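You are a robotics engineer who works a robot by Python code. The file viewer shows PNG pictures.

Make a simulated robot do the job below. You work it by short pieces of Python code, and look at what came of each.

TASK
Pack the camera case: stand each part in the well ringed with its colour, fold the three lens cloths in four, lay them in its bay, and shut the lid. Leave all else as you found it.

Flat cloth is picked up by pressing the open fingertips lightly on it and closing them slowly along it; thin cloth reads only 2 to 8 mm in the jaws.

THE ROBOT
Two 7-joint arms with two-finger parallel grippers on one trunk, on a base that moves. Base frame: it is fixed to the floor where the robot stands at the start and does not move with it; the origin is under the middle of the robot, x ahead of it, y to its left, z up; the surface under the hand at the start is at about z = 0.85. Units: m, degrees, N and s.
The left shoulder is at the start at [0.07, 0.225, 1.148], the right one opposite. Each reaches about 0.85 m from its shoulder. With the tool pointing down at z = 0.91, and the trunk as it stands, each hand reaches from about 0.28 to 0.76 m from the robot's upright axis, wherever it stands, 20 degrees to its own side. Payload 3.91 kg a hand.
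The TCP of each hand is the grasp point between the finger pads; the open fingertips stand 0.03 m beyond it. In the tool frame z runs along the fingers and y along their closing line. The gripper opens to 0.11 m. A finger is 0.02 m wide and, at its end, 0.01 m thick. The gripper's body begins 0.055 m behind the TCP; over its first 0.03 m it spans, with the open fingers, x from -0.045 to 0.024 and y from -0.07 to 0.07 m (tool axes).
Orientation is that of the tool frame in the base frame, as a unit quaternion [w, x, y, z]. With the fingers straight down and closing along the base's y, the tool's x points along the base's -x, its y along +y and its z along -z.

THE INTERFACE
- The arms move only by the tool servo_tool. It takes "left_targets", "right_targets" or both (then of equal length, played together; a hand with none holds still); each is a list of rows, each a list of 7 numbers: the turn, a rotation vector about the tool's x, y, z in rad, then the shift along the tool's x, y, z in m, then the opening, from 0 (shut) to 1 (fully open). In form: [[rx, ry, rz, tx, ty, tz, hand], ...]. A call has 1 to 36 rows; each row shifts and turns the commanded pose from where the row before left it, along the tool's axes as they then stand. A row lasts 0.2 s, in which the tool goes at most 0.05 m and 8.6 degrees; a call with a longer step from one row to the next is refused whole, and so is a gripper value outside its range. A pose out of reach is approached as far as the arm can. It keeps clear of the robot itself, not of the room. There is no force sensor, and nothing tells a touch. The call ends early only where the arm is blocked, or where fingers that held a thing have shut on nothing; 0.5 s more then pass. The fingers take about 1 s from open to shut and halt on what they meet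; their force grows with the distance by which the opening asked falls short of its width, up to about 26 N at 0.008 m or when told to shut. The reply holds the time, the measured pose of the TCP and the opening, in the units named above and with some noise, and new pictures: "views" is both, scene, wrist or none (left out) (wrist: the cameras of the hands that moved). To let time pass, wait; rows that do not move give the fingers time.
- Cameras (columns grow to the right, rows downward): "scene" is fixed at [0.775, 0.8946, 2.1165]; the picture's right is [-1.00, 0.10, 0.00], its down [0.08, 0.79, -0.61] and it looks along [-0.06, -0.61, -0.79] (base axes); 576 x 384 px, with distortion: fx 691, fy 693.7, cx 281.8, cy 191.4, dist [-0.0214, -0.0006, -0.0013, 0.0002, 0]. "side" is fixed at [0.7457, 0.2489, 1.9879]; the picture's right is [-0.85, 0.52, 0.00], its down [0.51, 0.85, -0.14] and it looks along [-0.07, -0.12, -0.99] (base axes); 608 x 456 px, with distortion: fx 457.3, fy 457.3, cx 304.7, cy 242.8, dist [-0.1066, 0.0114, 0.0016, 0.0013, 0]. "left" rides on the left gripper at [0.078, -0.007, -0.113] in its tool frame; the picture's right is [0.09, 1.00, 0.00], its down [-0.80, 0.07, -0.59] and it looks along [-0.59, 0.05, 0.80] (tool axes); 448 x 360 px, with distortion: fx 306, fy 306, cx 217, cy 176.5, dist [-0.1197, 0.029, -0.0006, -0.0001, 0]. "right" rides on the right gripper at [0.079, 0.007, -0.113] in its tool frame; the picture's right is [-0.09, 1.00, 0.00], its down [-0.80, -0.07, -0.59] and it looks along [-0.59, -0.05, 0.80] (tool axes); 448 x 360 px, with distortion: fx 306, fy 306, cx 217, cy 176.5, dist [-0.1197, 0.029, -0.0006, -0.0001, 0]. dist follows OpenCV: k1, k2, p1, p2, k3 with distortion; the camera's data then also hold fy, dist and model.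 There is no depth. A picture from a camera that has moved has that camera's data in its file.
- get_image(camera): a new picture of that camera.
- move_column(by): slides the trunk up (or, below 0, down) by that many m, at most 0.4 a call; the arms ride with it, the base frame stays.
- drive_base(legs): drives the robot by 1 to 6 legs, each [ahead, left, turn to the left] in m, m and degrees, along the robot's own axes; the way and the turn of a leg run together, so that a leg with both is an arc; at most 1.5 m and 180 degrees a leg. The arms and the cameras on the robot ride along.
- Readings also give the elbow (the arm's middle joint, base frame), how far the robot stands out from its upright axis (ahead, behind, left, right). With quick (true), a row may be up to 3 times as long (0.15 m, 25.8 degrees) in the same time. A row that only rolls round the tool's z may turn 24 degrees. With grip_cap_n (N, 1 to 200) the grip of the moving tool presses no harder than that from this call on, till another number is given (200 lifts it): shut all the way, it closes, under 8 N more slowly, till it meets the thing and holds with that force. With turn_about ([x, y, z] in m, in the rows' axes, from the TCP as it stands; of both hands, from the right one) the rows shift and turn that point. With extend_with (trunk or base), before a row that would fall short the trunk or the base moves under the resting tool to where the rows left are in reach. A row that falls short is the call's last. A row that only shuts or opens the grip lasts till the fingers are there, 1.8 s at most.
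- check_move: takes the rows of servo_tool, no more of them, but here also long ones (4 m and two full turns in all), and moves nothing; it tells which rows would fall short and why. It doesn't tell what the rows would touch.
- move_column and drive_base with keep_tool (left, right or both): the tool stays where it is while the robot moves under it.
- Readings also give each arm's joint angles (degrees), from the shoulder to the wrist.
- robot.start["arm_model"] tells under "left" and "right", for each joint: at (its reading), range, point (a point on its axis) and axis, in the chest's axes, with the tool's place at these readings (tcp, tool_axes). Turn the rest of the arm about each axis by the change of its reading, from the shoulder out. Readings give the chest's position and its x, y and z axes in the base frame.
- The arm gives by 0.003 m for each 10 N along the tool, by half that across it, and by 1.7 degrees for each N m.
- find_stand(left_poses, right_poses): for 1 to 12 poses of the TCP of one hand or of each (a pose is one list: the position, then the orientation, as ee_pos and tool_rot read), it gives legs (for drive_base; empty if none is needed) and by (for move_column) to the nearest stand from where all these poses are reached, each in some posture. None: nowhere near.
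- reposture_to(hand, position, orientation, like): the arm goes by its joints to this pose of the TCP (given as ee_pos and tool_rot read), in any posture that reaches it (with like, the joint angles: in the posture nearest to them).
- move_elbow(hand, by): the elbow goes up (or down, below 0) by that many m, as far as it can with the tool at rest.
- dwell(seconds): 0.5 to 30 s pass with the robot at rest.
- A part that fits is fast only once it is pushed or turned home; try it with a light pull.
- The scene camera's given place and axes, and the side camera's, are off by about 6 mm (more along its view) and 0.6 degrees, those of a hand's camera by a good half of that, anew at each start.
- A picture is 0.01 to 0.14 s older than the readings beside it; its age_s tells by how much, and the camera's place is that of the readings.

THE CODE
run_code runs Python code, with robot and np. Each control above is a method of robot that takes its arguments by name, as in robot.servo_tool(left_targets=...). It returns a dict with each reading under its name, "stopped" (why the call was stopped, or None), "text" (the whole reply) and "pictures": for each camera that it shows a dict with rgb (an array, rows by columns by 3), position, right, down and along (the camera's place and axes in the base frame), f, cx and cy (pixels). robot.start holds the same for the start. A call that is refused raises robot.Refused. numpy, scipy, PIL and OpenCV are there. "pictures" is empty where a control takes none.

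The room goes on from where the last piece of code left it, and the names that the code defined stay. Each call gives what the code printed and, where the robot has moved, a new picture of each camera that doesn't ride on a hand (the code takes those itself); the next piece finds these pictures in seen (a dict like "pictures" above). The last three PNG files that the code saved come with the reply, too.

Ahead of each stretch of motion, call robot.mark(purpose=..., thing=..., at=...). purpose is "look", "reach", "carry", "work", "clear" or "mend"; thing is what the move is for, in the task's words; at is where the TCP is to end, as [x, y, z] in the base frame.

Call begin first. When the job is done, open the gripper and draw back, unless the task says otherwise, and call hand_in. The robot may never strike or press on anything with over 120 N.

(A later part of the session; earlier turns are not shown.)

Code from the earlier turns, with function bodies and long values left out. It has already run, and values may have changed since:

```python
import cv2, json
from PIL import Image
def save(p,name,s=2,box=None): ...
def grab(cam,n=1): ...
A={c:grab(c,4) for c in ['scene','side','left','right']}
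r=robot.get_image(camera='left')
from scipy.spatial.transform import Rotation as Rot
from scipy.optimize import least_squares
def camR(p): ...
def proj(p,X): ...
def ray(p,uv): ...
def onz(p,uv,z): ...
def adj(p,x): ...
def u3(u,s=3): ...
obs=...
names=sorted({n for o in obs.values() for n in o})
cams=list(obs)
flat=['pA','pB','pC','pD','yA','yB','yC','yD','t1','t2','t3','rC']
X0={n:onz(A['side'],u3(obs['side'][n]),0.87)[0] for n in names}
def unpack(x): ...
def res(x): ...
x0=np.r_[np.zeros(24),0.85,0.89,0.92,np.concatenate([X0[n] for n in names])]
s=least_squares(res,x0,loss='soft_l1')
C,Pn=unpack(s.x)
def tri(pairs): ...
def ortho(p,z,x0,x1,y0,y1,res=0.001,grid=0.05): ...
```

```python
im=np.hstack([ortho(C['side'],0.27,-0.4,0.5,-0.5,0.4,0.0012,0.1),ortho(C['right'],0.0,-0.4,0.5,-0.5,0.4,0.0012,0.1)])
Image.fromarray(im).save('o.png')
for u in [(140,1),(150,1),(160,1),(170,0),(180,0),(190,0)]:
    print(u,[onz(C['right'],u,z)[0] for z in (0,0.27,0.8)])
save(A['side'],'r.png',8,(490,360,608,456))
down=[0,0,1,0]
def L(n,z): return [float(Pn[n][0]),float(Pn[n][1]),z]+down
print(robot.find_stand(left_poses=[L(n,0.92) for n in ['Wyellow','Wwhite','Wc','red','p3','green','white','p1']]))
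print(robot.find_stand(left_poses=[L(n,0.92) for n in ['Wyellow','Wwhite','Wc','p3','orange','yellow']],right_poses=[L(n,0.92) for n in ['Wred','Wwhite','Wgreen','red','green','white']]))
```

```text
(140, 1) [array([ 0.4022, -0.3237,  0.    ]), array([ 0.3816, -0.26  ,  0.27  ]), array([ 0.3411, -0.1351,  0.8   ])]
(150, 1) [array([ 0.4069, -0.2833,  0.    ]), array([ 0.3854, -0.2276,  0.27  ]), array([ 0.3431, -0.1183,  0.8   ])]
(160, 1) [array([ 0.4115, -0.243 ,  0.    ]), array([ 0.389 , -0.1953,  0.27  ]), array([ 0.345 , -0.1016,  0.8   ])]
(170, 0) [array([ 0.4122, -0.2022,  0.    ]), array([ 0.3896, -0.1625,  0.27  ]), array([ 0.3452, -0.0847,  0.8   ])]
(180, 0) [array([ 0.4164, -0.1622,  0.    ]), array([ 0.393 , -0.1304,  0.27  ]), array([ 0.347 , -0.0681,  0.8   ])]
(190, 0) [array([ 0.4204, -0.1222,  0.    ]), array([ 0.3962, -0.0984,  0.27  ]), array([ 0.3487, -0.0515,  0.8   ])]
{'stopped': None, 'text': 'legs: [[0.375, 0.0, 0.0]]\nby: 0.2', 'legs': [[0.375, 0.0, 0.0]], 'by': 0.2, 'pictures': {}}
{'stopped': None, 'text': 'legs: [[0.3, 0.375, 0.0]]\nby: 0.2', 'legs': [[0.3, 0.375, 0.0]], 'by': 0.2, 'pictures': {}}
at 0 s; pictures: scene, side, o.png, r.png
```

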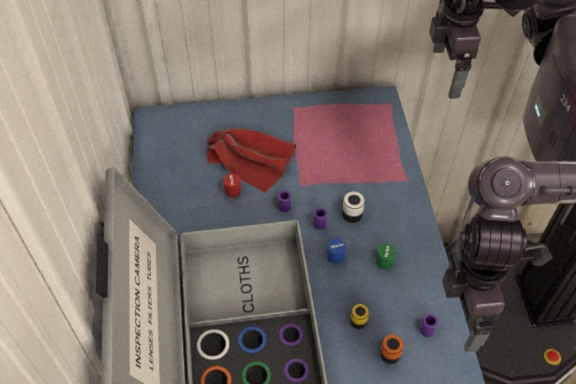

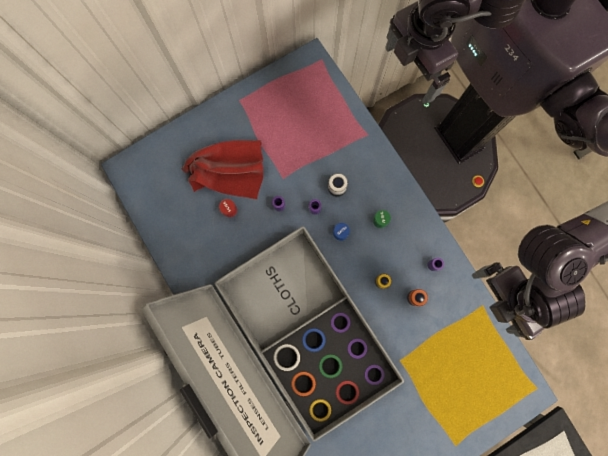

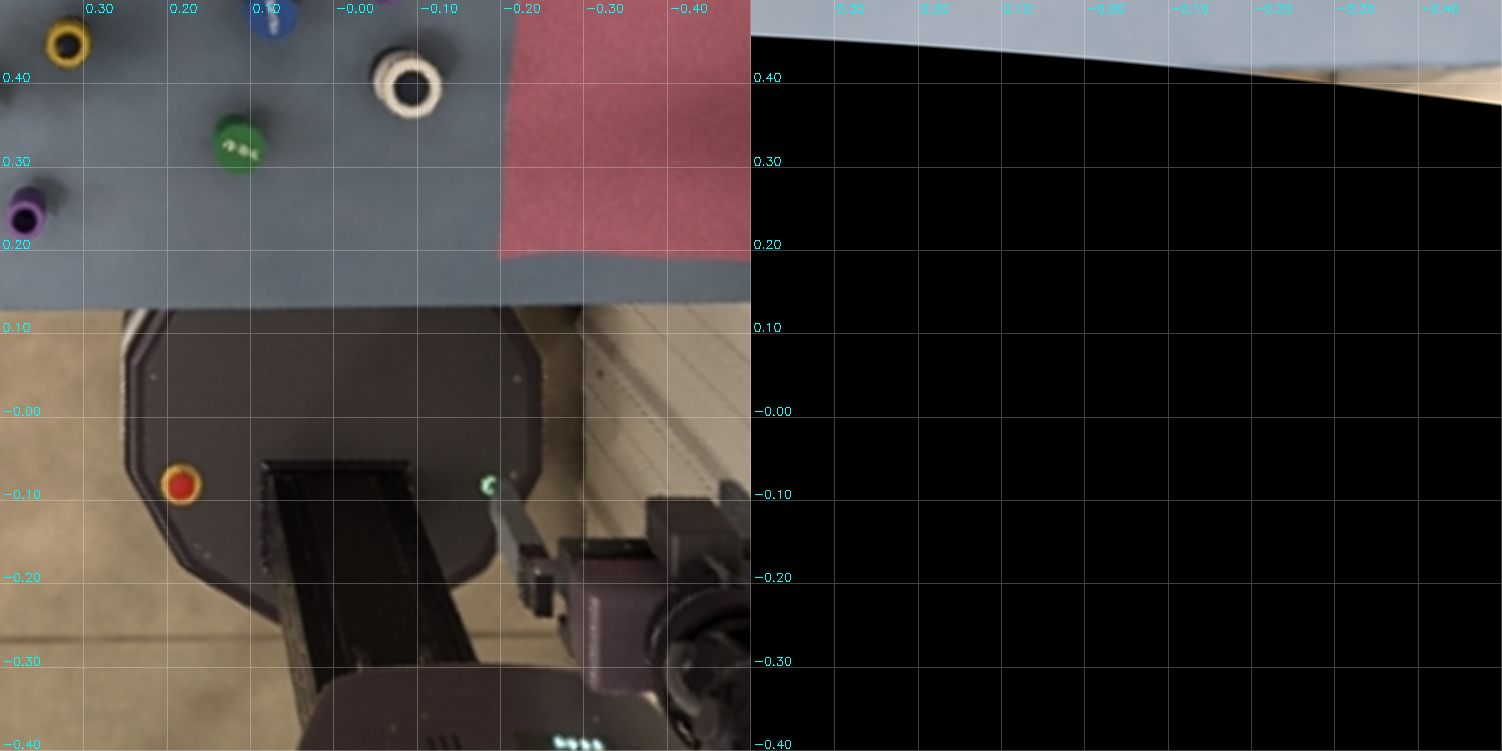

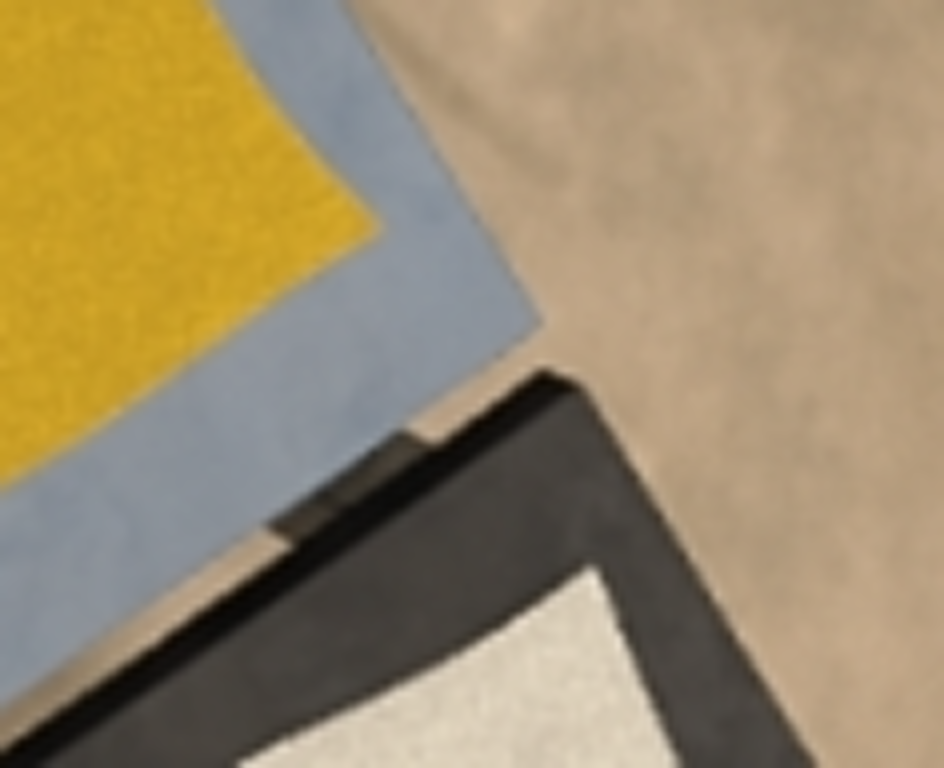

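```python
AM=robot.start['arm_model']
def fk(h,q,full=False):
    m=AM[h]; R=np.eye(3); t=np.zeros(3); pts=[]; axs=[]
    for i in range(7):
        a=np.array(m['axis'][i]); a=a/np.linalg.norm(a); p=np.array(m['point'][i])
        pts.append(R@p+t); axs.append(R@a)
        th=np.radians(q[i]-m['at'][i]); K=np.array([[0,-a[2],a[1]],[a[2],0,-a[0]],[-a[1],a[0],0]])
        Ri=np.eye(3)+np.sin(th)*K+(1-np.cos(th))*K@K; ti=p-Ri@p
        t=R@ti+t; R=R@Ri
    P=R@np.array(m['tcp'])+t; Rt=R@np.array(m['tool_axes']).T
    return (P,Rt,np.array(pts),np.array(axs)) if full else (P,Rt)
def ik(h,P,Rt,q0,it=80,marg=2):
    rg=np.array(AM[h]['range']); lo=rg[:,0]+marg; hi=rg[:,1]-marg; q=np.clip(np.array(q0,float),lo,hi)
    for k in range(it):
        p,R,pts,axs=fk(h,q,True)
        e=np.r_[P-p,0.3*Rot.from_matrix(Rt@R.T).as_rotvec()]
        if np.linalg.norm(e)<3e-4: break
        J=np.vstack([np.cross(axs,p-pts).T,0.3*axs.T]); free=np.ones(7,bool)
        for _ in range(4):
            Jf=J*free; dq=Jf.T@np.linalg.solve(Jf@Jf.T+1e-4*np.eye(6),e)
            b=((q<=lo+1e-6)&(dq<0))|((q>=hi-1e-6)&(dq>0))
            if not (b&free).any(): break
            free&=~b
        dq=np.degrees(dq); dq*=min(1,15/np.abs(dq).max()); q=np.clip(q+dq,lo,hi)
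    return q,np.linalg.norm(e)
RD=np.diag([-1.,1,-1])
def Rz(d): return Rot.from_euler('z',d,degrees=True).as_matrix()
def Ry(d): return Rot.from_euler('y',d,degrees=True).as_matrix()
def Rx(d): return Rot.from_euler('x',d,degrees=True).as_matrix()
def ori(yaw=0,tilt=0,roll=0): return Rz(yaw)@Ry(-tilt)@Rx(roll)@RD   # tilt>0: fingers point ahead
rng=np.random.default_rng(0)
seeds=[AM['left']['at'],[40,20,0,80,0,-30,0],[60,60,-40,70,-40,40,0],[30,90,-30,70,-60,30,60],[70,10,0,20,0,80,0],[70,10,0,20,0,-80,0],[100,20,-100,60,-60,60,100]]
def reach(h,P,R):
    best=(None,9)
    for s_ in seeds:
        q,e=ik(h,np.array(P),R,s_,40)
        if e<best[1]: best=(q,e)
        if e<1e-3: break
    return best
print(fk('left',[0]*7,True))
for dz in (0,0.1,0.2):
  for tilt in (0,25):
    print('dz',dz,'tilt',tilt)
    for y in (0.45,0.225,0.1,0,-0.1,-0.2):
        print('%5.2f'%y,''.join('#' if reach('left',[x,y,0.92-1.148-dz],ori(0,tilt))[1]<1e-3 else '.' for x in np.arange(0.2,0.86,0.05)))
for u in [(1530,345),(1490,335)]: print([onz(C['side'],u3(u),z)[0] for z in (0.85,0.9,0.95,1.0)])
print([onz(C['scene'],u3((1612,478)),z)[0] for z in (0.85,0.9,0.95,1.0)])
```

```text
(array([ 0.0691,  0.2245, -0.8492]), array([[-1.    ,  0.0001,  0.0031],
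       [ 0.0001,  1.    ,  0.0019],
       [-0.0031,  0.0019, -1.    ]]), array([[ 0.0665,  0.153 ,  0.0007],
       [ 0.0665,  0.223 ,  0.0008],
       [ 0.0668,  0.2232, -0.0892],
       [ 0.0874,  0.2235, -0.2992],
       [ 0.0683,  0.224 , -0.5843],
       [ 0.0685,  0.2241, -0.6592],
       [ 0.0686,  0.2242, -0.7142]]), array([[ 0.    , -1.    , -0.0017],
       [ 1.    , -0.    ,  0.003 ],
       [-0.003 , -0.0017,  1.    ],
       [-0.    , -1.    , -0.0018],
       [ 1.    , -0.    ,  0.0031],
       [-0.    , -1.    , -0.0018],
       [-0.0031, -0.0019,  1.    ]]))
dz 0 tilt 0
 0.45 ##########....
 0.23 ...########...
 0.10 .....######...
 0.00 .....#####....
-0.10 ......##......
code6:25: RuntimeWarning: divide by zero encountered in scalar divide
  dq=np.degrees(dq); dq*=min(1,15/np.abs(dq).max()); q=np.clip(q+dq,lo,hi)
-0.20 ..............
dz 0 tilt 25
 0.45 .###########..
 0.23 ....#########.
 0.10 .....#######..
 0.00 .....#######..
-0.10 .....######...
-0.20 ....##........
dz 0.1 tilt 0
 0.45 ##########....
 0.23 ..#########...
 0.10 ....#######...
 0.00 .....#####....
-0.10 .....##.......
-0.20 ..............
dz 0.1 tilt 25
 0.45 ###########...
 0.23 ...#########..
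 0.10 ..##########..
 0.00 ############..
-0.10 .#########....
-0.20 .######.......
dz 0.2 tilt 0
 0.45 #########.....
 0.23 ##########....
 0.10 ##########....
 0.00 #########.....
-0.10 ########......
-0.20 ###...........
dz 0.2 tilt 25
 0.45 ###########...
 0.23 ############..
 0.10 ###########...
 0.00 ###########...
-0.10 ##########....
-0.20 #######.......
[array([0.0166, 0.0996, 0.85  ]), array([0.0488, 0.1062, 0.9   ]), array([0.081 , 0.1129, 0.95  ]), array([0.1133, 0.1195, 1.    ])]
[array([0.0434, 0.0735, 0.85  ]), array([0.0744, 0.0812, 0.9   ]), array([0.1055, 0.089 , 0.95  ]), array([0.1365, 0.0968, 1.    ])]
[array([ 0.0583, -0.0798,  0.85  ]), array([ 0.0866, -0.0411,  0.9   ]), array([ 0.1149, -0.0023,  0.95  ]), array([0.1432, 0.0364, 1.    ])]
at 0 s; pictures: none, as the robot has not moved
```

```python
def fkb(h,Q):
    m=AM[h]; N=len(Q); R=np.tile(np.eye(3),(N,1,1)); t=np.zeros((N,3)); pts=[]; axs=[]
    for i in range(7):
        a=np.array(m['axis'][i]); a=a/np.linalg.norm(a); p=np.array(m['point'][i])
        pts.append(R@p+t); axs.append(R@a)
        th=np.radians(Q[:,i]-m['at'][i])[:,None,None]; K=np.array([[0,-a[2],a[1]],[a[2],0,-a[0]],[-a[1],a[0],0]])
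        Ri=np.eye(3)+np.sin(th)*K+(1-np.cos(th))*(K@K); ti=p-Ri@p
        t=np.einsum('nij,nj->ni',R,ti)+t; R=R@Ri
    return R@np.array(m['tcp'])+t,R@np.array(m['tool_axes']).T,np.stack(pts,1),np.stack(axs,1)
def ikb(h,P,Rt,Q,it=50,marg=4):
    rg=np.array(AM[h]['range']); lo=rg[:,0]+marg; hi=rg[:,1]-marg; lo[3]=14; Q=np.clip(np.array(Q,float),lo,hi)
    for k in range(it):
        p,R,pts,axs=fkb(h,Q)
        e=np.c_[P-p,0.3*Rot.from_matrix(Rt@R.transpose(0,2,1)).as_rotvec()]
        J=np.concatenate([np.cross(axs,p[:,None]-pts),0.3*axs],2).transpose(0,2,1); free=np.ones(Q.shape,bool)
        for _ in range(3):
            Jf=J*free[:,None,:]
            dq=np.einsum('nji,nj->ni',Jf,np.linalg.solve(Jf@Jf.transpose(0,2,1)+2e-4*np.eye(6),e[...,None])[...,0])
            free&=~(((Q<=lo+1e-6)&(dq<0))|((Q>=hi-1e-6)&(dq>0)))
        dq=np.degrees(dq); dq*=np.minimum(1,15/(np.abs(dq).max(1,keepdims=True)+1e-9)); Q=np.clip(Q+dq,lo,hi)
    return Q,np.linalg.norm(e,axis=1)
def chestclear(h,Q):
    p,R,pts,axs=fkb(h,Q)
    S=[(pts[:,4],0.05),(pts[:,5],0.055),(pts[:,6],0.05),((pts[:,3]+pts[:,4])/2,0.045),(p+R@np.array([0.079,0,-0.113]),0.03),(p+R@np.array([0,0.05,-0.08]),0.035),(p+R@np.array([0,-0.05,-0.08]),0.035)]
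    lo=np.array([-0.2,-0.13,-0.22]); hi=np.array([0.14,0.13,0.12])
    return np.min([np.linalg.norm(x-np.clip(x,lo,hi),axis=1)-r for x,r in S],0)
import time
t0=time.time()
xs=np.arange(0.1,0.81,0.025); ys=np.arange(-0.35,0.71,0.025)
GX,GY=np.meshgrid(xs,ys,indexing='ij'); maps={}
for dz in (0.08,0.14,0.2):
  for tilt in (0,20):
    P=np.c_[GX.ravel(),GY.ravel(),np.full(GX.size,0.925-1.148-dz)]
    yaw=np.degrees(np.arctan2(P[:,1]-0.225,P[:,0]))*0.7
    Rt=np.array([ori(y,tilt) for y in yaw]); ok=np.zeros(len(P),bool)
    for s_ in ([40,30,0,70,0,-60,0],[60,70,-50,80,-50,-10,30],AM['left']['at']):
        Q,e=ikb('left',P,Rt,np.tile(s_,(len(P),1)),35); ok|=(e<1.5e-3)&(chestclear('left',Q)>0.02)
    maps[dz,tilt]=ok.reshape(GX.shape)
print(time.time()-t0)
for dz in (0.08,0.14,0.2):
    print(dz)
    for i in range(len(xs)-1,-1,-1):
        print('%.3f'%xs[i],'   '.join(''.join('#' if maps[dz,t][i,j] else ('|' if abs(ys[j])<1e-6 else '.') for j in range(len(ys)-1,-1,-1)) for t in (0,20)))
```

```text
#########.............
0.700 .............#############..|..............   ......##########################...........
0.675 ..........###################..............   .....############################..........
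0.650 ........######################.............   ...###############################.........
0.625 ......#########################............   ..################################.........
0.600 .....#########################.............   .##################################........
0.575 ...############################............   ####################################.......
0.550 ..##############################...........   ####################################.......
0.525 .################################..........   #####################################......
0.500 ##################################.........   #####################################......
0.475 ##################################.........   #####################################......
0.450 ###################################........   ######################################.....
0.425 ###################################........   ######################################.....
0.400 ###################################........   ######################################.....
0.375 ####################################.......   ######################################.....
0.350 ####################################.......   ########################....|.########.....
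0.325 ####################################.......   ###############.............|....######....
0.300 #######################.....|.#####........   #############...............|.....###......
0.275 ################............|...###........   ############................|..............
0.250 ##############..............|..............   ###########.................|..............
0.225 #############...............|..............   ###########.................|..............
0.200 ############................|..............   ##########..................|..............
0.175 ############................|..............   #########...................|..............
0.150 ###########.................|..............   #########...................|..............
0.125 ###########.................|..............   ########....................|..............
0.100 ##########..................|..............   ########....................|..............
0.14
0.800 ............................|..............   ............................|..............
0.775 ............................|..............   ............................|..............
0.750 ............................|..............   ..............############..|..............
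0.725 ............................|..............   ..........###################..............
0.700 ................#######.....|..............   ........#######################............
0.675 ............###############.|..............   ......##########################...........
0.650 .........#####################.............   ....#############################..........
0.625 .......########################............   ...###############################.........
0.600 ......#########################............   ..#################################........
0.575 ....###########################............   ####################################.......
0.550 ...#############################...........   ####################################.......
0.525 ..###############################..........   #####################################......
0.500 .#################################.........   #####################################......
0.475 ##################################.........   #####################################......
0.450 ###################################........   ######################################.....
0.425 ###################################........   ######################################.....
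0.400 ###################################........   ######################################.....
0.375 ###################################........   #######################################....
0.350 ####################################.......   #######################################....
0.325 ####################################.......   #######################################....
0.300 ###################################........   ###################..#################.....
0.275 ###################################........   ###############...........#.|...#####......
0.250 #######################.....|.#####........   ##############..............|..............
0.225 ###############.............|..............   #############...............|..............
0.200 ###############.............|..............   ############................|..............
0.175 ##############..............|..............   ###########.................|..............
0.150 #############...............|..............   ###########.................|..............
0.125 #############...............|..............   ##########..................|..............
0.100 ############................|..............   ##########..................|..............
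0.2
0.800 ............................|..............   ............................|..............
0.775 ............................|..............   ............................|..............
0.750 ............................|..............   ............................|..............
0.725 ............................|..............   .............#############..|..............
0.700 ............................|..............   ..........###################..............
0.675 ...............#########....|..............   ........#######################............
0.650 ...........#################|..............   ......###########################..........
0.625 .........#####################.............   ....##############################.........
0.600 .......########################............   ...################################........
0.575 .....###########################...........   ..#################################........
0.550 ....############################...........   .###################################.......
0.525 ...##############################..........   #####################################......
0.500 ..###############################..........   #####################################......
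0.475 .#################################.........   ######################################.....
0.450 ##################################.........   ######################################.....
0.425 ###################################........   ######################################.....
0.400 ###################################........   #######################################....
0.375 ###################################........   #######################################....
0.350 ####################################.......   #######################################....
0.325 ####################################.......   ########################################...
0.300 #####################################......   ########################################...
0.275 ###################################........   ########################################...
0.250 ###################################........   #####################.......|........###...
0.225 ###################################........   ##################..........|.........##...
0.200 ######################......|..............   ################............|.........#....
0.175 #####################.......|..............   ###############.............|..............
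0.150 ################.#..........|..............   ##############..............|..............
0.125 ################............|..............   ##############..............|..............
0.100 ###############.............|..............   ##############..............|..............
at 0 s; pictures: none, as the robot has not moved
```

```python
def q2R(q): return Rot.from_quat([q[1],q[2],q[3],q[0]]).as_matrix()
def R2q(R):
    x=Rot.from_matrix(R).as_quat(); return [float(x[3]),float(x[0]),float(x[1]),float(x[2])]
ST={'r':robot.start}
def pose(h,r=None):
    r=r or ST['r']; return np.array(r[h+'_ee_pos']),q2R(r[h+'_tool_rot'])
def show(r,hs=('left','right')):
    ST['r']=r
    print('t',r['t'],'stopped',r['stopped'],'base',r['robot x, y, heading'],'chest z',r['chest position'][2])
    for h in hs: print(' ',h,r[h+'_ee_pos'],r[h+'_tool_rot'],'w',r[h+'_grip_width'],r[h+'_joint angles'],'elbow',r[h+'_elbow'])
SHOTS=[('left',A['left'],pose('left')),('right',A['right'],pose('right'))]
robot.mark(purpose='reach',thing='parts and camera case',at=[0.63,0.49,1.154])
r=robot.move_column(by=0.2,keep_tool='left'); show(r)
B1=grab('left',3)
r=robot.drive_base(legs=[[0.188,0.06,0]]); show(r); print(r['text'][:400])
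B2=grab('left',4); B3=grab('right',4); save(B2,'left.png',3); save(B3,'right.png',3)
```

```text
t 3.5 stopped None base [0.0018, 0.0015, 0.0] chest z 1.3478
  left [0.4398, 0.4292, 1.1532] [-0.001, 0.0, 1.0, -0.001] w 0.1099 [-22.4, 126.7, 9.8, 103.8, -64.7, 28.4, 120.9] elbow [0.158, 0.464, 1.509]
  right [0.3762, -0.0084, 1.4551] [-0.001, 0.0, 1.0, -0.001] w 0.1099 [169.6, -1.3, -126.2, 83.6, -83.5, 82.4, 150.0] elbow [0.136, -0.202, 1.641]
t 5.8 stopped None base [0.1887, 0.0597, 0.0] chest z 1.3477
  left [0.6301, 0.4892, 1.1525] [-0.003, 0.001, 1.0, -0.001] w 0.1099 [-22.5, 126.8, 9.8, 103.6, -64.8, 28.5, 120.8] elbow [0.346, 0.523, 1.509]
  right [0.566, 0.0521, 1.4546] [-0.003, 0.001, 1.0, -0.001] w 0.1099 [169.7, -1.5, -126.5, 83.5, -83.4, 82.6, 149.8] elbow [0.322, -0.141, 1.64]
t: 5.8
left_ee_pos: [0.6301, 0.4892, 1.1525]
left_tool_rot: [-0.003, 0.001, 1.0, -0.001]
left_grip_width: 0.1099
left_joint angles: [-22.5, 126.8, 9.8, 103.6, -64.8, 28.5, 120.8]
left_elbow: [0.346, 0.523, 1.509]
right_ee_pos: [0.566, 0.0521, 1.4546]
right_tool_rot: [-0.003, 0.001, 1.0, -0.001]
right_grip_width: 0.1099
right_joint angles: [169.7, -1.5, -126.5, 83.5, -83.4, 82.6, 149.8]
right_elbow
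at 6 s; pictures: scene, side, left.png, right.png
```

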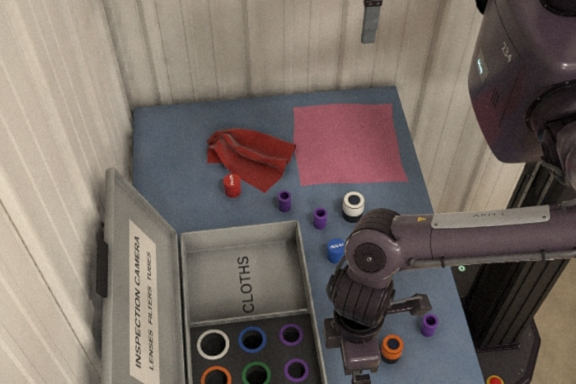

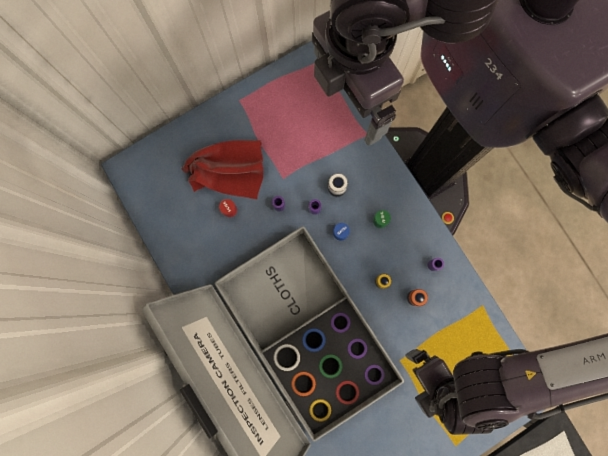

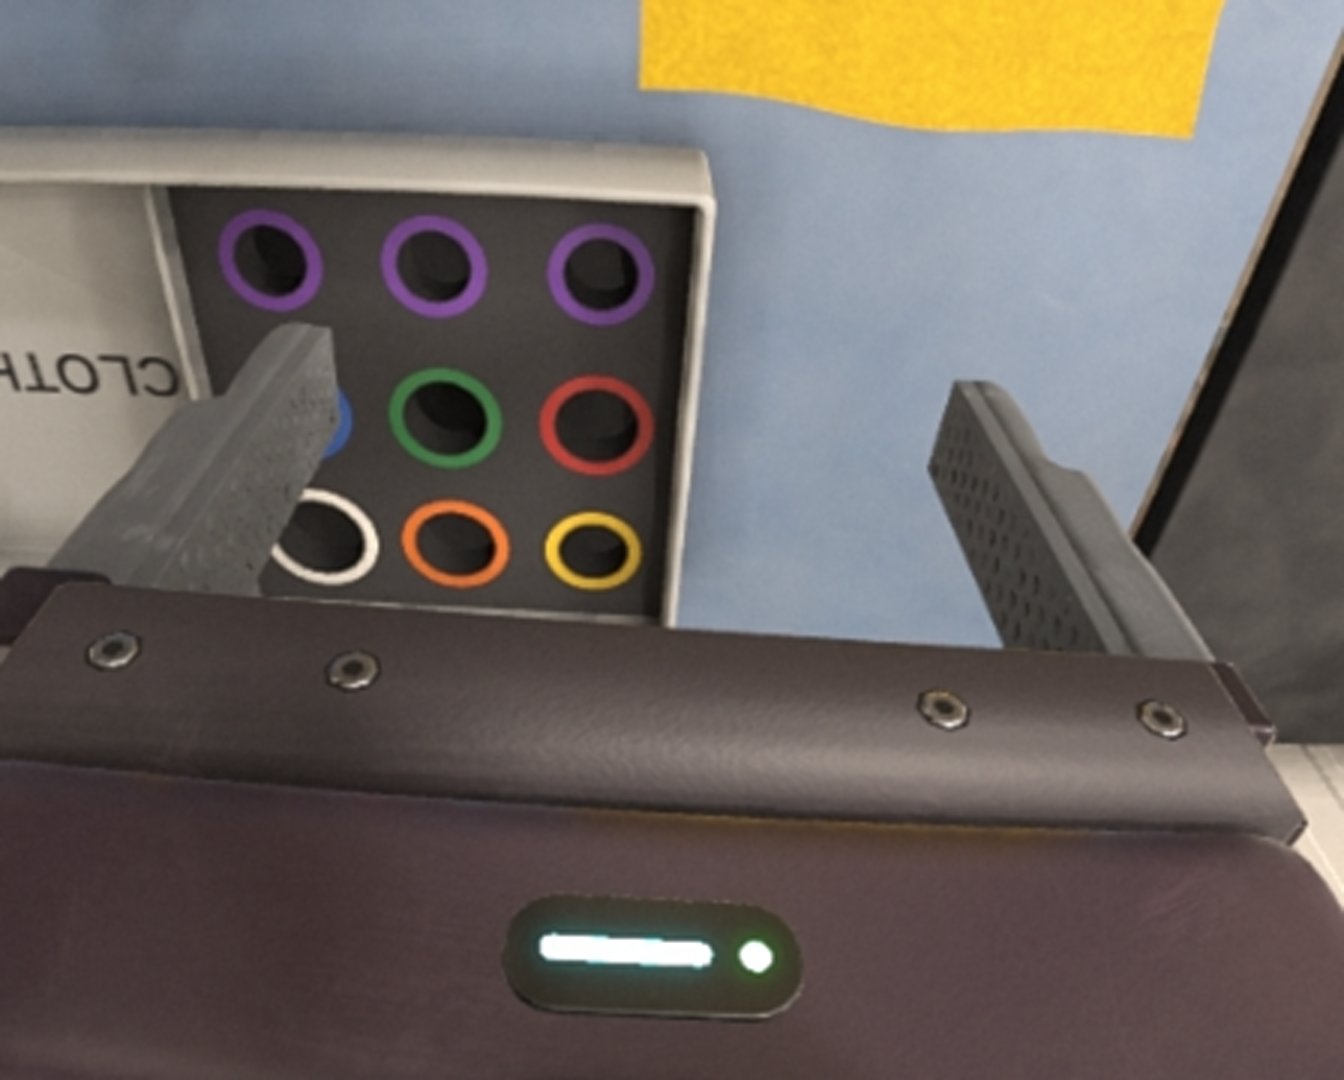

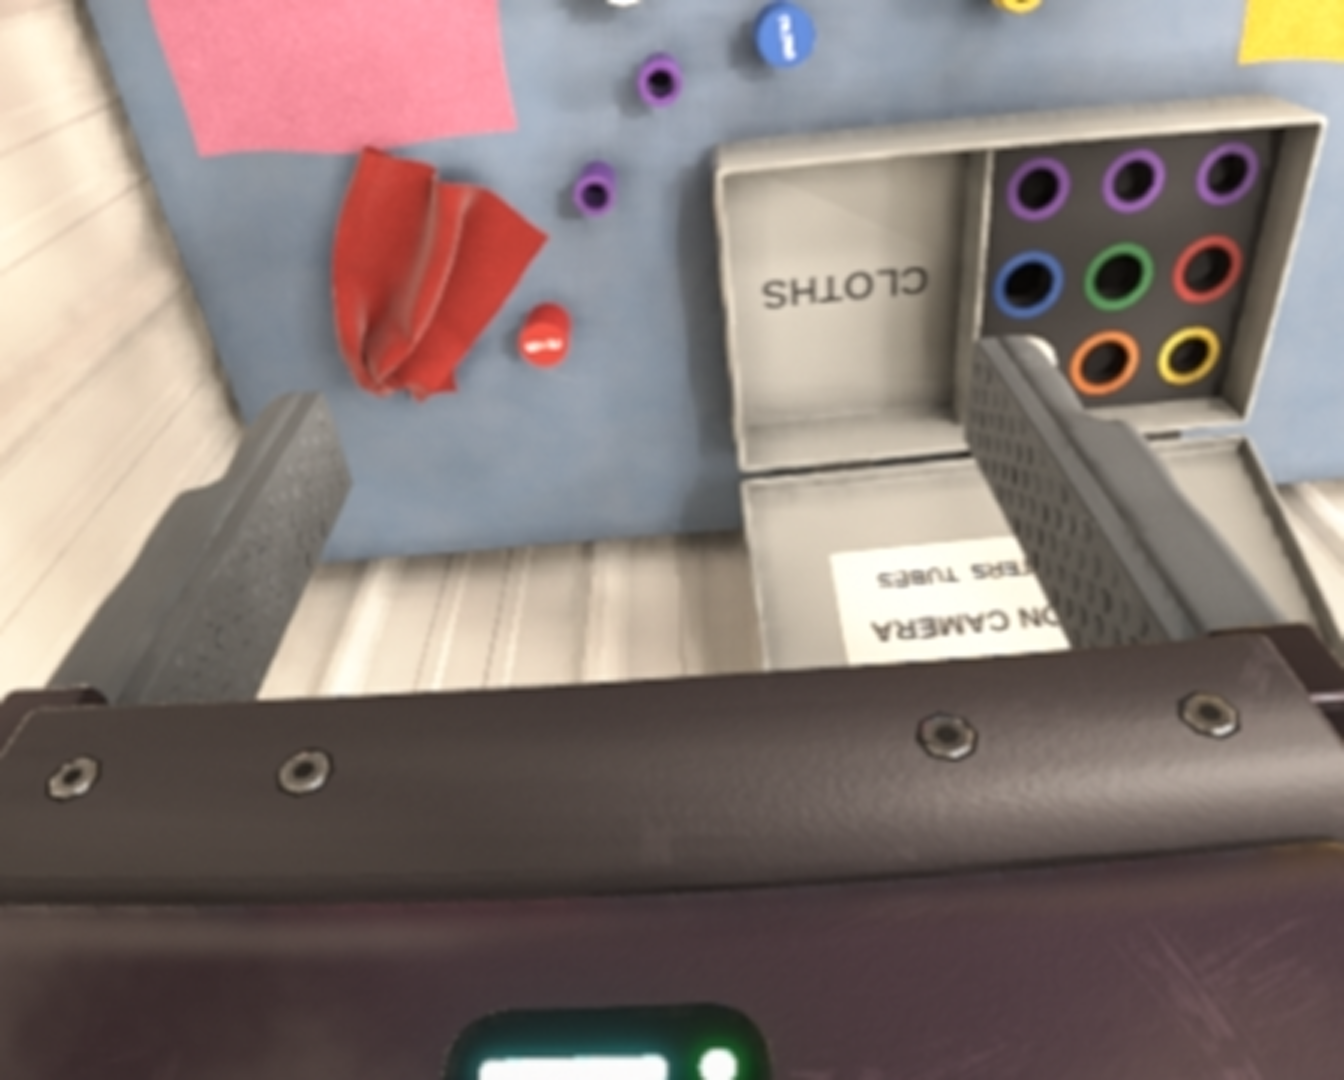

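```python
from scipy.ndimage import map_coordinates, gaussian_filter1d
def samp(p,X):
    uv=proj(p,X.reshape(-1,3)); im=p['rgb'].astype(float)
    v=np.stack([map_coordinates(im[...,k],[uv[:,1],uv[:,0]],order=1,mode='nearest') for k in range(3)],-1)
    ins=(uv[:,0]>1)&(uv[:,1]>1)&(uv[:,0]<im.shape[1]-2)&(uv[:,1]<im.shape[0]-2)
    return v.reshape(X.shape),ins.reshape(X.shape[:-1])
def fitcirc(p,c,radii,win=0.003,iters=3,search=0.006):
    c=np.array(c,float); th=np.linspace(0,2*np.pi,72,endpoint=False); U=np.c_[np.cos(th),np.sin(th),0*th]; radii=list(radii)
    mpp=np.linalg.norm(c-p['position'])/p['f']
    if search:
        best=(-1,None)
        for dx in np.arange(-search,search+1e-9,0.001):
            for dy in np.arange(-search,search+1e-9,0.001):
                cc=c+[dx,dy,0]; X=np.array([[cc+U[::2]*(r_-mpp*0.7),cc+U[::2]*(r_+mpp*0.7)] for r_ in radii]); v,_=samp(p,X)
                sc=np.sqrt(np.linalg.norm(v[:,0]-v[:,1],axis=-1)).mean()
                if sc>best[0]: best=(sc,cc)
        c=best[1]
    for it in range(iters):
        E=[]
        for k,r_ in enumerate(radii):
            rs=np.arange(r_-win-0.002,r_+win+0.002,0.0001); X=c+U[:,None]*rs[None,:,None]; v,ins=samp(p,X)
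            g=np.linalg.norm(gaussian_filter1d(v,max(2,0.5*mpp/0.0001),axis=1,order=1),axis=2); g=g[:,20:-20]; j=g.argmax(1)
            for a in range(len(th)):
                if ins[a].all() and 0<j[a]<g.shape[1]-1 and g[a,j[a]]*mpp/0.0001>4: E.append((k,*X[a,j[a]+20,:2]))
        E=np.array(E)
        if len(E)<20: return None
        f=lambda x:(np.hypot(E[:,1]-x[0],E[:,2]-x[1])-x[2:][E[:,0].astype(int)])/mpp
        s_=least_squares(f,np.r_[c[:2],radii],loss='cauchy',f_scale=0.3); c[:2]=s_.x[:2]; radii=list(s_.x[2:]); win=max(win*0.7,mpp)
    e=np.abs(f(s_.x)); return dict(c=c,r=np.array(radii),inl=(e<0.5).sum()/(72*len(radii)),uv=proj(p,c)[0],E=E[e<0.5])
RAD=dict(Wa=(0.0165,0.023),Wb=(0.0165,0.023),Wc=(0.0165,0.023),Wblue=(0.0205,0.027),Wgreen=(0.0205,0.027),Wred=(0.0205,0.027),Wwhite=(0.025,0.031),Worange=(0.022,0.028),Wyellow=(0.019,0.025),
 p1=(0.009,0.014),p2=(0.009,0.014),p3=(0.009,0.014),red=(0.018,),green=(0.018,),blue=(0.018,),white=(0.0125,0.0225),orange=(0.011,0.0195),yellow=(0.009,0.0165))
SH=[dict(cam='scene',p=A['scene']),dict(cam='side',p=A['side']),dict(cam='left',p=A['left']),dict(cam='right',p=A['right']),dict(cam='left',p=B1),dict(cam='left',p=B2),dict(cam='right',p=B3)]
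def adjc(p,x):  # correction in the camera's own axes
    q=dict(p); R0=camR(p); q['position']=p['position']+R0.T@x[:3]; R=Rot.from_rotvec(x[3:6]).as_matrix()@R0
    q['right'],q['down'],q['along']=R; return q
CAL={}
for c in cams:
    R0=camR(A[c]); CAL[c]=np.r_[R0@(C[c]['position']-A[c]['position']),Rot.from_matrix(camR(C[c])@R0.T).as_rotvec()]
def cal(cam,p): return adjc(p,CAL[cam])
def measure(sh,ns=None,search=0.006,thr=0.45):
    p=cal(sh['cam'],sh['p']); sh['m']={}; tiles=[]
    for n in ns or RAD:
        uv=proj(p,Pn[n])[0]; H,W=p['rgb'].shape[:2]
        if not(4<uv[0]<W-4 and 4<uv[1]<H-4) or (Pn[n]-p['position'])@p['along']<0.05: continue
        f=fitcirc(p,Pn[n],RAD[n],search=search,win=0.0025)
        if f is None or f['inl']<thr: continue
        sh['m'][n]=f; c=f['c']; t=ortho(p,c[2],c[0]-0.035,c[0]+0.035,c[1]-0.035,c[1]+0.035,0.0005,0)[:140,:140].copy()
        for e in f['E']: cv2.circle(t,(int(round((c[1]+0.035-e[2])/0.0005)),int(round((c[0]+0.035-e[1])/0.0005))),0,(0,255,255),1)
        cv2.putText(t,'%s %s'%(sh['cam'][:2],n),(2,12),0,0.4,(255,255,255),1); tiles.append(t)
        print(sh['cam'],n,np.round((c-Pn[n])*1000,1),np.round(f['r']*1000,1),round(f['inl'],2))
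    return tiles
def sheet(tiles,name,nc=11):
    tiles=list(tiles)+[np.zeros_like(tiles[0])]*(-len(tiles)%nc)
    Image.fromarray(np.vstack([np.hstack(tiles[i:i+nc]) for i in range(0,len(tiles),nc)])).save(name)
T=[]
for sh in SH: T+=measure(sh)
sheet(T,'t.png')
```

```text
scene Wa [-0.1 -0.8  0. ] [16.  23.1] 1.0
scene Wb [-0.1 -0.5  0. ] [16.1 23.1] 0.92
scene Wblue [ 0.4 -0.7  0. ] [20.1 27.1] 1.0
scene Wgreen [ 0.1 -0.6  0. ] [20.1 26.9] 0.67
scene Wwhite [ 0.3 -1.   0. ] [24.2 31.1] 1.0
scene p1 [0.4 0.3 0. ] [ 9.4 15.2] 0.7
scene p2 [0.  0.9 0. ] [ 9.2 15.2] 0.71
scene p3 [0.9 2.1 0. ] [ 9.3 14.9] 0.85
scene red [0.2 0.5 0. ] [19.3] 0.75
scene green [-0.3  1.   0. ] [18.9] 0.76
scene blue [0.6 1.2 0. ] [19.] 0.79
scene white [-0.2  0.9  0. ] [13.5 21.8] 1.0
scene orange [0.1 1.1 0. ] [11.9 18.9] 0.97
scene yellow [-0.3 -0.4  0. ] [10.  15.9] 0.98
side Wa [-0.3 -0.5  0. ] [16. 23.] 1.0
side Wb [-0.3 -0.3  0. ] [16. 23.] 1.0
side Wc [-0.   0.1  0. ] [16.1 23. ] 1.0
side Wblue [ 0.2 -0.3  0. ] [20. 27.] 1.0
side Wgreen [-0.1 -0.2  0. ] [20.2 26.9] 1.0
side Wred [-0.1  0.4  0. ] [20. 27.] 1.0
side Wwhite [ 0.4 -0.8  0. ] [24.2 31. ] 1.0
side Worange [-0.1 -0.9  0. ] [21.1 28. ] 1.0
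side Wyellow [-0.2 -0.1  0. ] [18.4 25. ] 1.0
side p1 [ 0.3 -0.3  0. ] [ 9.3 15.2] 0.85
side p2 [-0.  -0.5  0. ] [ 9.4 15.5] 0.85
side p3 [-0.4  0.3  0. ] [ 9.3 14.9] 0.71
side red [ 0.4 -1.2  0. ] [19.4] 0.83
side green [-0.9 -0.3  0. ] [19.] 0.88
side blue [ 0.4 -0.2  0. ] [19.] 0.89
side white [-0.3  0.   0. ] [13.7 21.9] 0.96
side orange [-0.6  1.2  0. ] [11.7 19. ] 0.9
side yellow [-0.8 -1.3  0. ] [10. 16.] 0.99
left Wa [ 1.9 -2.2  0. ] [16.2 23.2] 0.45
left Wb [ 2.3 -1.6  0. ] [16.1 23.1] 0.51
left Wc [ 2.9 -0.9  0. ] [16.  23.3] 0.56
left p3 [-0.4  0.3  0. ] [ 9.8 14.8] 0.99
left green [-0.9 -0.2  0. ] [19.] 0.56
left blue [ 0.1 -0.4  0. ] [19.1] 0.64
left orange [ 0.8 -0.2  0. ] [12.1 18.9] 0.98
left yellow [-0.3 -2.1  0. ] [10.1 15.8] 0.73
right Wb [3.1 2.8 0. ] [15.1 23.5] 0.76
right p1 [ 0.7 -0.3  0. ] [ 8.7 15.4] 0.74
right p2 [ 0.2 -0.2  0. ] [ 8.8 14.9] 0.78
right p3 [-0.   0.7  0. ] [ 9.2 14.9] 0.74
right green [-0.   0.2  0. ] [18.7] 0.86
right blue [1.2 0.2 0. ] [18.9] 0.67
right white [0.6 0.3 0. ] [13.4 21.9] 0.97
right yellow [ 0.4 -0.3  0. ] [ 9.8 16. ] 1.0
left Wb [ 2.6 -1.9  0. ] [16.1 23.2] 0.47
left Wc [ 3.1 -1.1  0. ] [16.1 23.2] 0.5
left p3 [-0.1  0.   0. ] [ 9.8 14.7] 0.97
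left green [-0.5 -0.5  0. ] [19.] 0.51
left blue [ 0.4 -0.7  0. ] [19.1] 0.6
left orange [ 1.1 -0.5  0. ] [12.1 19. ] 0.99
left yellow [ 0.1 -2.6  0. ] [10.2 15.9] 0.71
left Wa [ 2.9 -1.8  0. ] [16.4 23.2] 1.0
left Wb [ 3.  -1.1  0. ] [16.5 23.2] 1.0
left Wc [ 3.5 -0.3  0. ] [16.4 23.1] 1.0
left Wgreen [ 3.8 -1.2  0. ] [20.4 27.2] 1.0
left Wred [3.8 0.1 0. ] [20.4 27.3] 1.0
left Wwhite [ 4.4 -2.1  0. ] [24.3 31.3] 0.76
left Worange [ 4.  -1.8  0. ] [21.4 28.3] 1.0
left Wyellow [ 4.1 -0.5  0. ] [18.4 25.3] 1.0
right Wa [1.8 2.1 0. ] [15.4 23.5] 1.0
right Wb [1.7 2.6 0. ] [15.5 23.5] 1.0
right Wc [2.1 3.2 0. ] [15.5 23.5] 1.0
right Wblue [2.7 2.1 0. ] [19.2 27.6] 1.0
right Wgreen [2.2 2.5 0. ] [19.4 27.5] 1.0
right Wred [2.1 3.6 0. ] [19.4 27.9] 1.0
right Worange [2.2 1.8 0. ] [20.3 28.8] 1.0
right Wyellow [2.2 3.  0. ] [17.3 26. ] 1.0
right p1 [1.8 0.3 0. ] [ 8.9 15.4] 0.78
right p2 [1.3 0.3 0. ] [ 8.7 15.1] 0.83
right red [ 0.2 -1.7  0. ] [19.] 0.83
right blue [1.9 0.5 0. ] [19.1] 0.83
at 6 s; pictures: t.png
```

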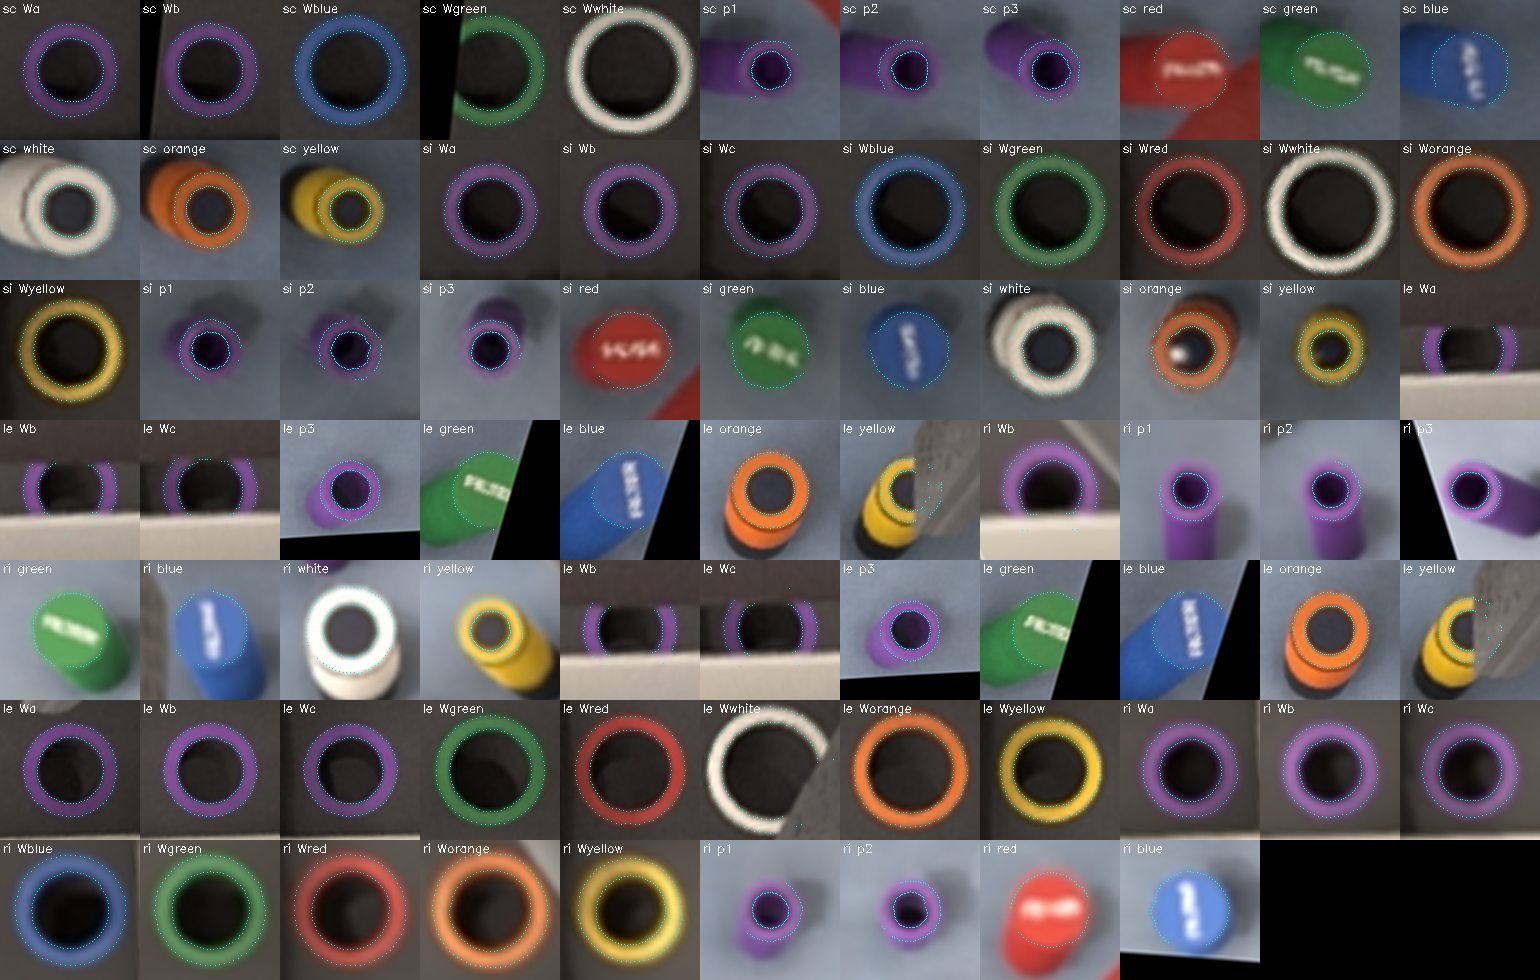

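```python
# hand-picked corner points of the first four shots
for sh in SH[:4]: sh['pts']={n:u3(u) for n,u in obs[sh['cam']].items() if n not in RAD and n!='rB'}
SH[5]['pts']=dict(yD=u3((639,89)),yC=u3((1193,138)))
SH[6]['pts']=dict(pC=u3((516,130)),pD=u3((200,157)),rC=u3((548,237)),yD=u3((1239,63)),rD=u3((456,390)))
ZZ=dict(table=0.855,foam=0.885,rim=0.926)
def bundle(verbose=True):
    global CAL
    ns=sorted({n for sh in SH for n in list(sh.get('m',{}))+list(sh.get('pts',{}))}); nS=len(SH)
    o1=24; o2=o1+6*nS; o3=o2+3*len(ns)
    def res(x,det=False):
        Pq={n:x[o2+3*i:o2+3*i+3] for i,n in enumerate(ns)}; r=[]; D=[]
        for i,c in enumerate(cams):
            s=1 if c in('scene','side') else 0.55
            r+=list(x[6*i:6*i+3]/(np.array([.004,.004,.007])*s))+list(x[6*i+3:6*i+6]/(np.radians(0.4)*s))
        for k,sh in enumerate(SH):
            i=cams.index(sh['cam']); d=x[o1+6*k:o1+6*k+6]; hand=sh['cam'] in('left','right')
            r+=list(d[:3]/(0.0005 if hand else 1e-5))+list(d[3:]/(np.radians(0.1) if hand else 1e-5))
            p=adjc(sh['p'],x[6*i:6*i+6]+d)
            it=[(n,f['uv'],(0.15 if f['inl']>0.9 else 0.35)) for n,f in sh.get('m',{}).items()]+[(n,u,0.5) for n,u in sh.get('pts',{}).items()]
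            if it:
                e=proj(p,[Pq[a[0]] for a in it])-np.array([a[1] for a in it]); r+=list((e/np.array([a[2] for a in it])[:,None]).ravel()); D.append((k,sh['cam'],np.sqrt((e**2).mean()),d))
        for n in ns:
            if n in flat: r.append((Pq[n][2]-x[o3])/0.001)
            elif n[0]=='W': r.append((Pq[n][2]-x[o3+1])/0.0002)
            elif n[0]=='c': r.append((Pq[n][2]-x[o3+2])/0.0003)
        for a,b in (('p1','p2'),('p2','p3'),('red','blue'),('blue','green')): r.append((Pq[a][2]-Pq[b][2])/0.0003)
        return (D,Pq) if det else np.array(r)
    x0=np.r_[np.concatenate([CAL[c] for c in cams]),np.zeros(6*nS),np.concatenate([Pn[n] for n in ns]),list(ZZ.values())]
    s=least_squares(res,x0,loss='soft_l1',f_scale=2,x_scale=1e-3,max_nfev=30); D,Pq=res(s.x,True)
    for i,c in enumerate(cams): CAL[c]=s.x[6*i:6*i+6].copy()
    for n in ns: Pn[n]=Pq[n].copy()
    for i,k in enumerate(ZZ): ZZ[k]=s.x[o3+i]
    cov=np.linalg.inv(s.jac.T@s.jac); sd=np.sqrt(np.diag(cov))
    if verbose:
        print('cost',s.cost,ZZ,sd[o3:])
        for c in cams: print(c,CAL[c][:3]*1000,np.degrees(CAL[c][3:]))
        for k,c,e,d in D: print(' shot',k,c,round(e,2),np.round(d[:3]*1000,1),np.round(np.degrees(d[3:]),2))
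        for i,n in enumerate(ns):
            if n in RAD: print(n,Pn[n],np.round(sd[o2+3*i:o2+3*i+3]*1000,1))
t0=time.time(); bundle(); print(time.time()-t0)
p=cal('left',B2); Pt,Rt=pose('left')
tips=np.array([[sx*0.01,sy*0.055,0.03] for sy in(-1,1) for sx in (1,-1)])
print((proj(p,Pt+tips@Rt.T)+0.5)*3-0.5); print((proj(B2,Pt+tips@Rt.T)+0.5)*3-0.5)
```

```text
cost 20.168500747342975 {'table': np.float64(0.8517204579846834), 'foam': np.float64(0.8848761557809571), 'rim': np.float64(0.9234741158471977)} [0.0032 0.003  0.003 ]
scene [ -0.1795   1.7643 -10.207 ] [ 0.7376 -0.2052 -0.2532]
side [-0.6849  1.8038  1.1395] [0.1042 0.2631 0.2065]
right [-1.1064 -1.015   3.4546] [ 0.2257  0.0407 -0.0684]
left [-0.1581  0.4992 -4.129 ] [0.0322 0.0784 0.1386]
 shot 0 scene 0.17 [-0.  0. -0.] [ 0. -0. -0.]
 shot 1 side 0.2 [-0.  0.  0.] [0. 0. 0.]
 shot 2 left 0.13 [-0.1  0.2 -0. ] [0.04 0.   0.01]
 shot 3 right 0.12 [0.  0.  0.1] [ 0.02 -0.02  0.04]
 shot 4 left 0.04 [ 0.1  0.1 -0. ] [ 0.02 -0.02  0.01]
 shot 5 left 0.12 [-0.  -0.2 -0. ] [-0.05  0.03  0.01]
 shot 6 right 0.16 [-0.1 -0.1 -0. ] [ 0.02  0.03 -0.06]
Wa [0.6987 0.3247 0.8849] [2.3 1.8 3. ]
Wb [0.6966 0.3976 0.8849] [2.3 1.9 3. ]
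Wblue [0.7745 0.327  0.8849] [2.4 1.9 3. ]
Wc [0.6945 0.4705 0.8849] [2.3 1.9 3. ]
Wgreen [0.7724 0.3997 0.8849] [2.4 1.9 3. ]
Worange [0.8481 0.4019 0.8848] [2.5 2.  3. ]
Wred [0.7702 0.4726 0.8849] [2.4 2.  3. ]
Wwhite [0.8503 0.3292 0.8849] [2.5 1.9 3. ]
Wyellow [0.846  0.4747 0.8848] [2.5 2.1 3. ]
blue [0.5812 0.1382 0.8924] [2.2 1.8 2.9]
green [0.4788 0.163  0.8923] [2.2 1.8 2.9]
orange [0.5086 0.3713 0.9013] [2.1 1.8 2.9]
p1 [ 0.6767 -0.0029  0.8929] [2.4 2.1 2.9]
p2 [0.6037 0.0513 0.8929] [2.3 1.9 2.9]
p3 [0.4238 0.3278 0.8929] [2.1 1.7 2.9]
red [ 0.7901 -0.0584  0.8924] [2.6 2.3 2.9]
white [0.5283 0.0341 0.908 ] [2.2 1.9 2.9]
yellow [0.5581 0.2944 0.8955] [2.1 1.7 2.9]
1.4536640644073486
[[347.1091 335.2609]
 [357.4734 433.5141]
 [962.4344 386.404 ]
 [933.6131 478.4189]]
[[336.4433 334.3452]
 [347.8687 435.1133]
 [967.6195 385.4058]
 [937.9396 479.6752]]
at 6 s; pictures: none, as the robot has not moved
```

```python
p=cal('left',B2); q=dict(p); q['rgb']=np.clip(p['rgb'].astype(float)*3.2,0,255).astype(np.uint8)
im=cv2.resize(q['rgb'][60:205,65:230],None,fx=8,fy=8,interpolation=cv2.INTER_CUBIC)
th=np.linspace(0,2*np.pi,48); U=np.c_[np.cos(th),np.sin(th),0*th]
for n in ['Wa','Wb','Wc','Wgreen','Wred','Worange','Wyellow']:
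    out=[]
    for d in np.arange(0.014,0.036,0.001):
        c=Pn[n]-[0,0,d]; r_=SH[5]['m'][n]['r'][0]
        v1,_=samp(p,c+U*(r_-0.001)); v2,_=samp(p,c+U*(r_+0.001))
        top=onz(p,proj(p,c+U*r_),Pn[n][2]); m=np.linalg.norm(top-Pn[n],axis=1)<r_-0.003
        out.append(((v1-v2)[m].mean(),d))
    print(n,max(out))
Image.fromarray(im).save('a.png')
a=cv2.resize(B2['rgb'][95:215,0:130],None,fx=7,fy=7,interpolation=cv2.INTER_CUBIC); b=cv2.resize(B2['rgb'][110:230,295:425],None,fx=7,fy=7,interpolation=cv2.INTER_CUBIC)
Image.fromarray(np.hstack([a,b])).save('b.png')
```

```text
Wa (np.float64(0.425813901364363), np.float64(0.03499999999999998))
Wb (np.float64(3.7836422245782715), np.float64(0.022999999999999993))
Wc (np.float64(9.791711288096963), np.float64(0.022999999999999993))
Wgreen (np.float64(0.478256861064581), np.float64(0.03499999999999998))
Wred (np.float64(4.031709399054281), np.float64(0.022999999999999993))
Worange (np.float64(1.1905627804016918), np.float64(0.021999999999999992))
Wyellow (np.float64(4.618757958152387), np.float64(0.022999999999999993))
at 6 s; pictures: a.png, b.png
```

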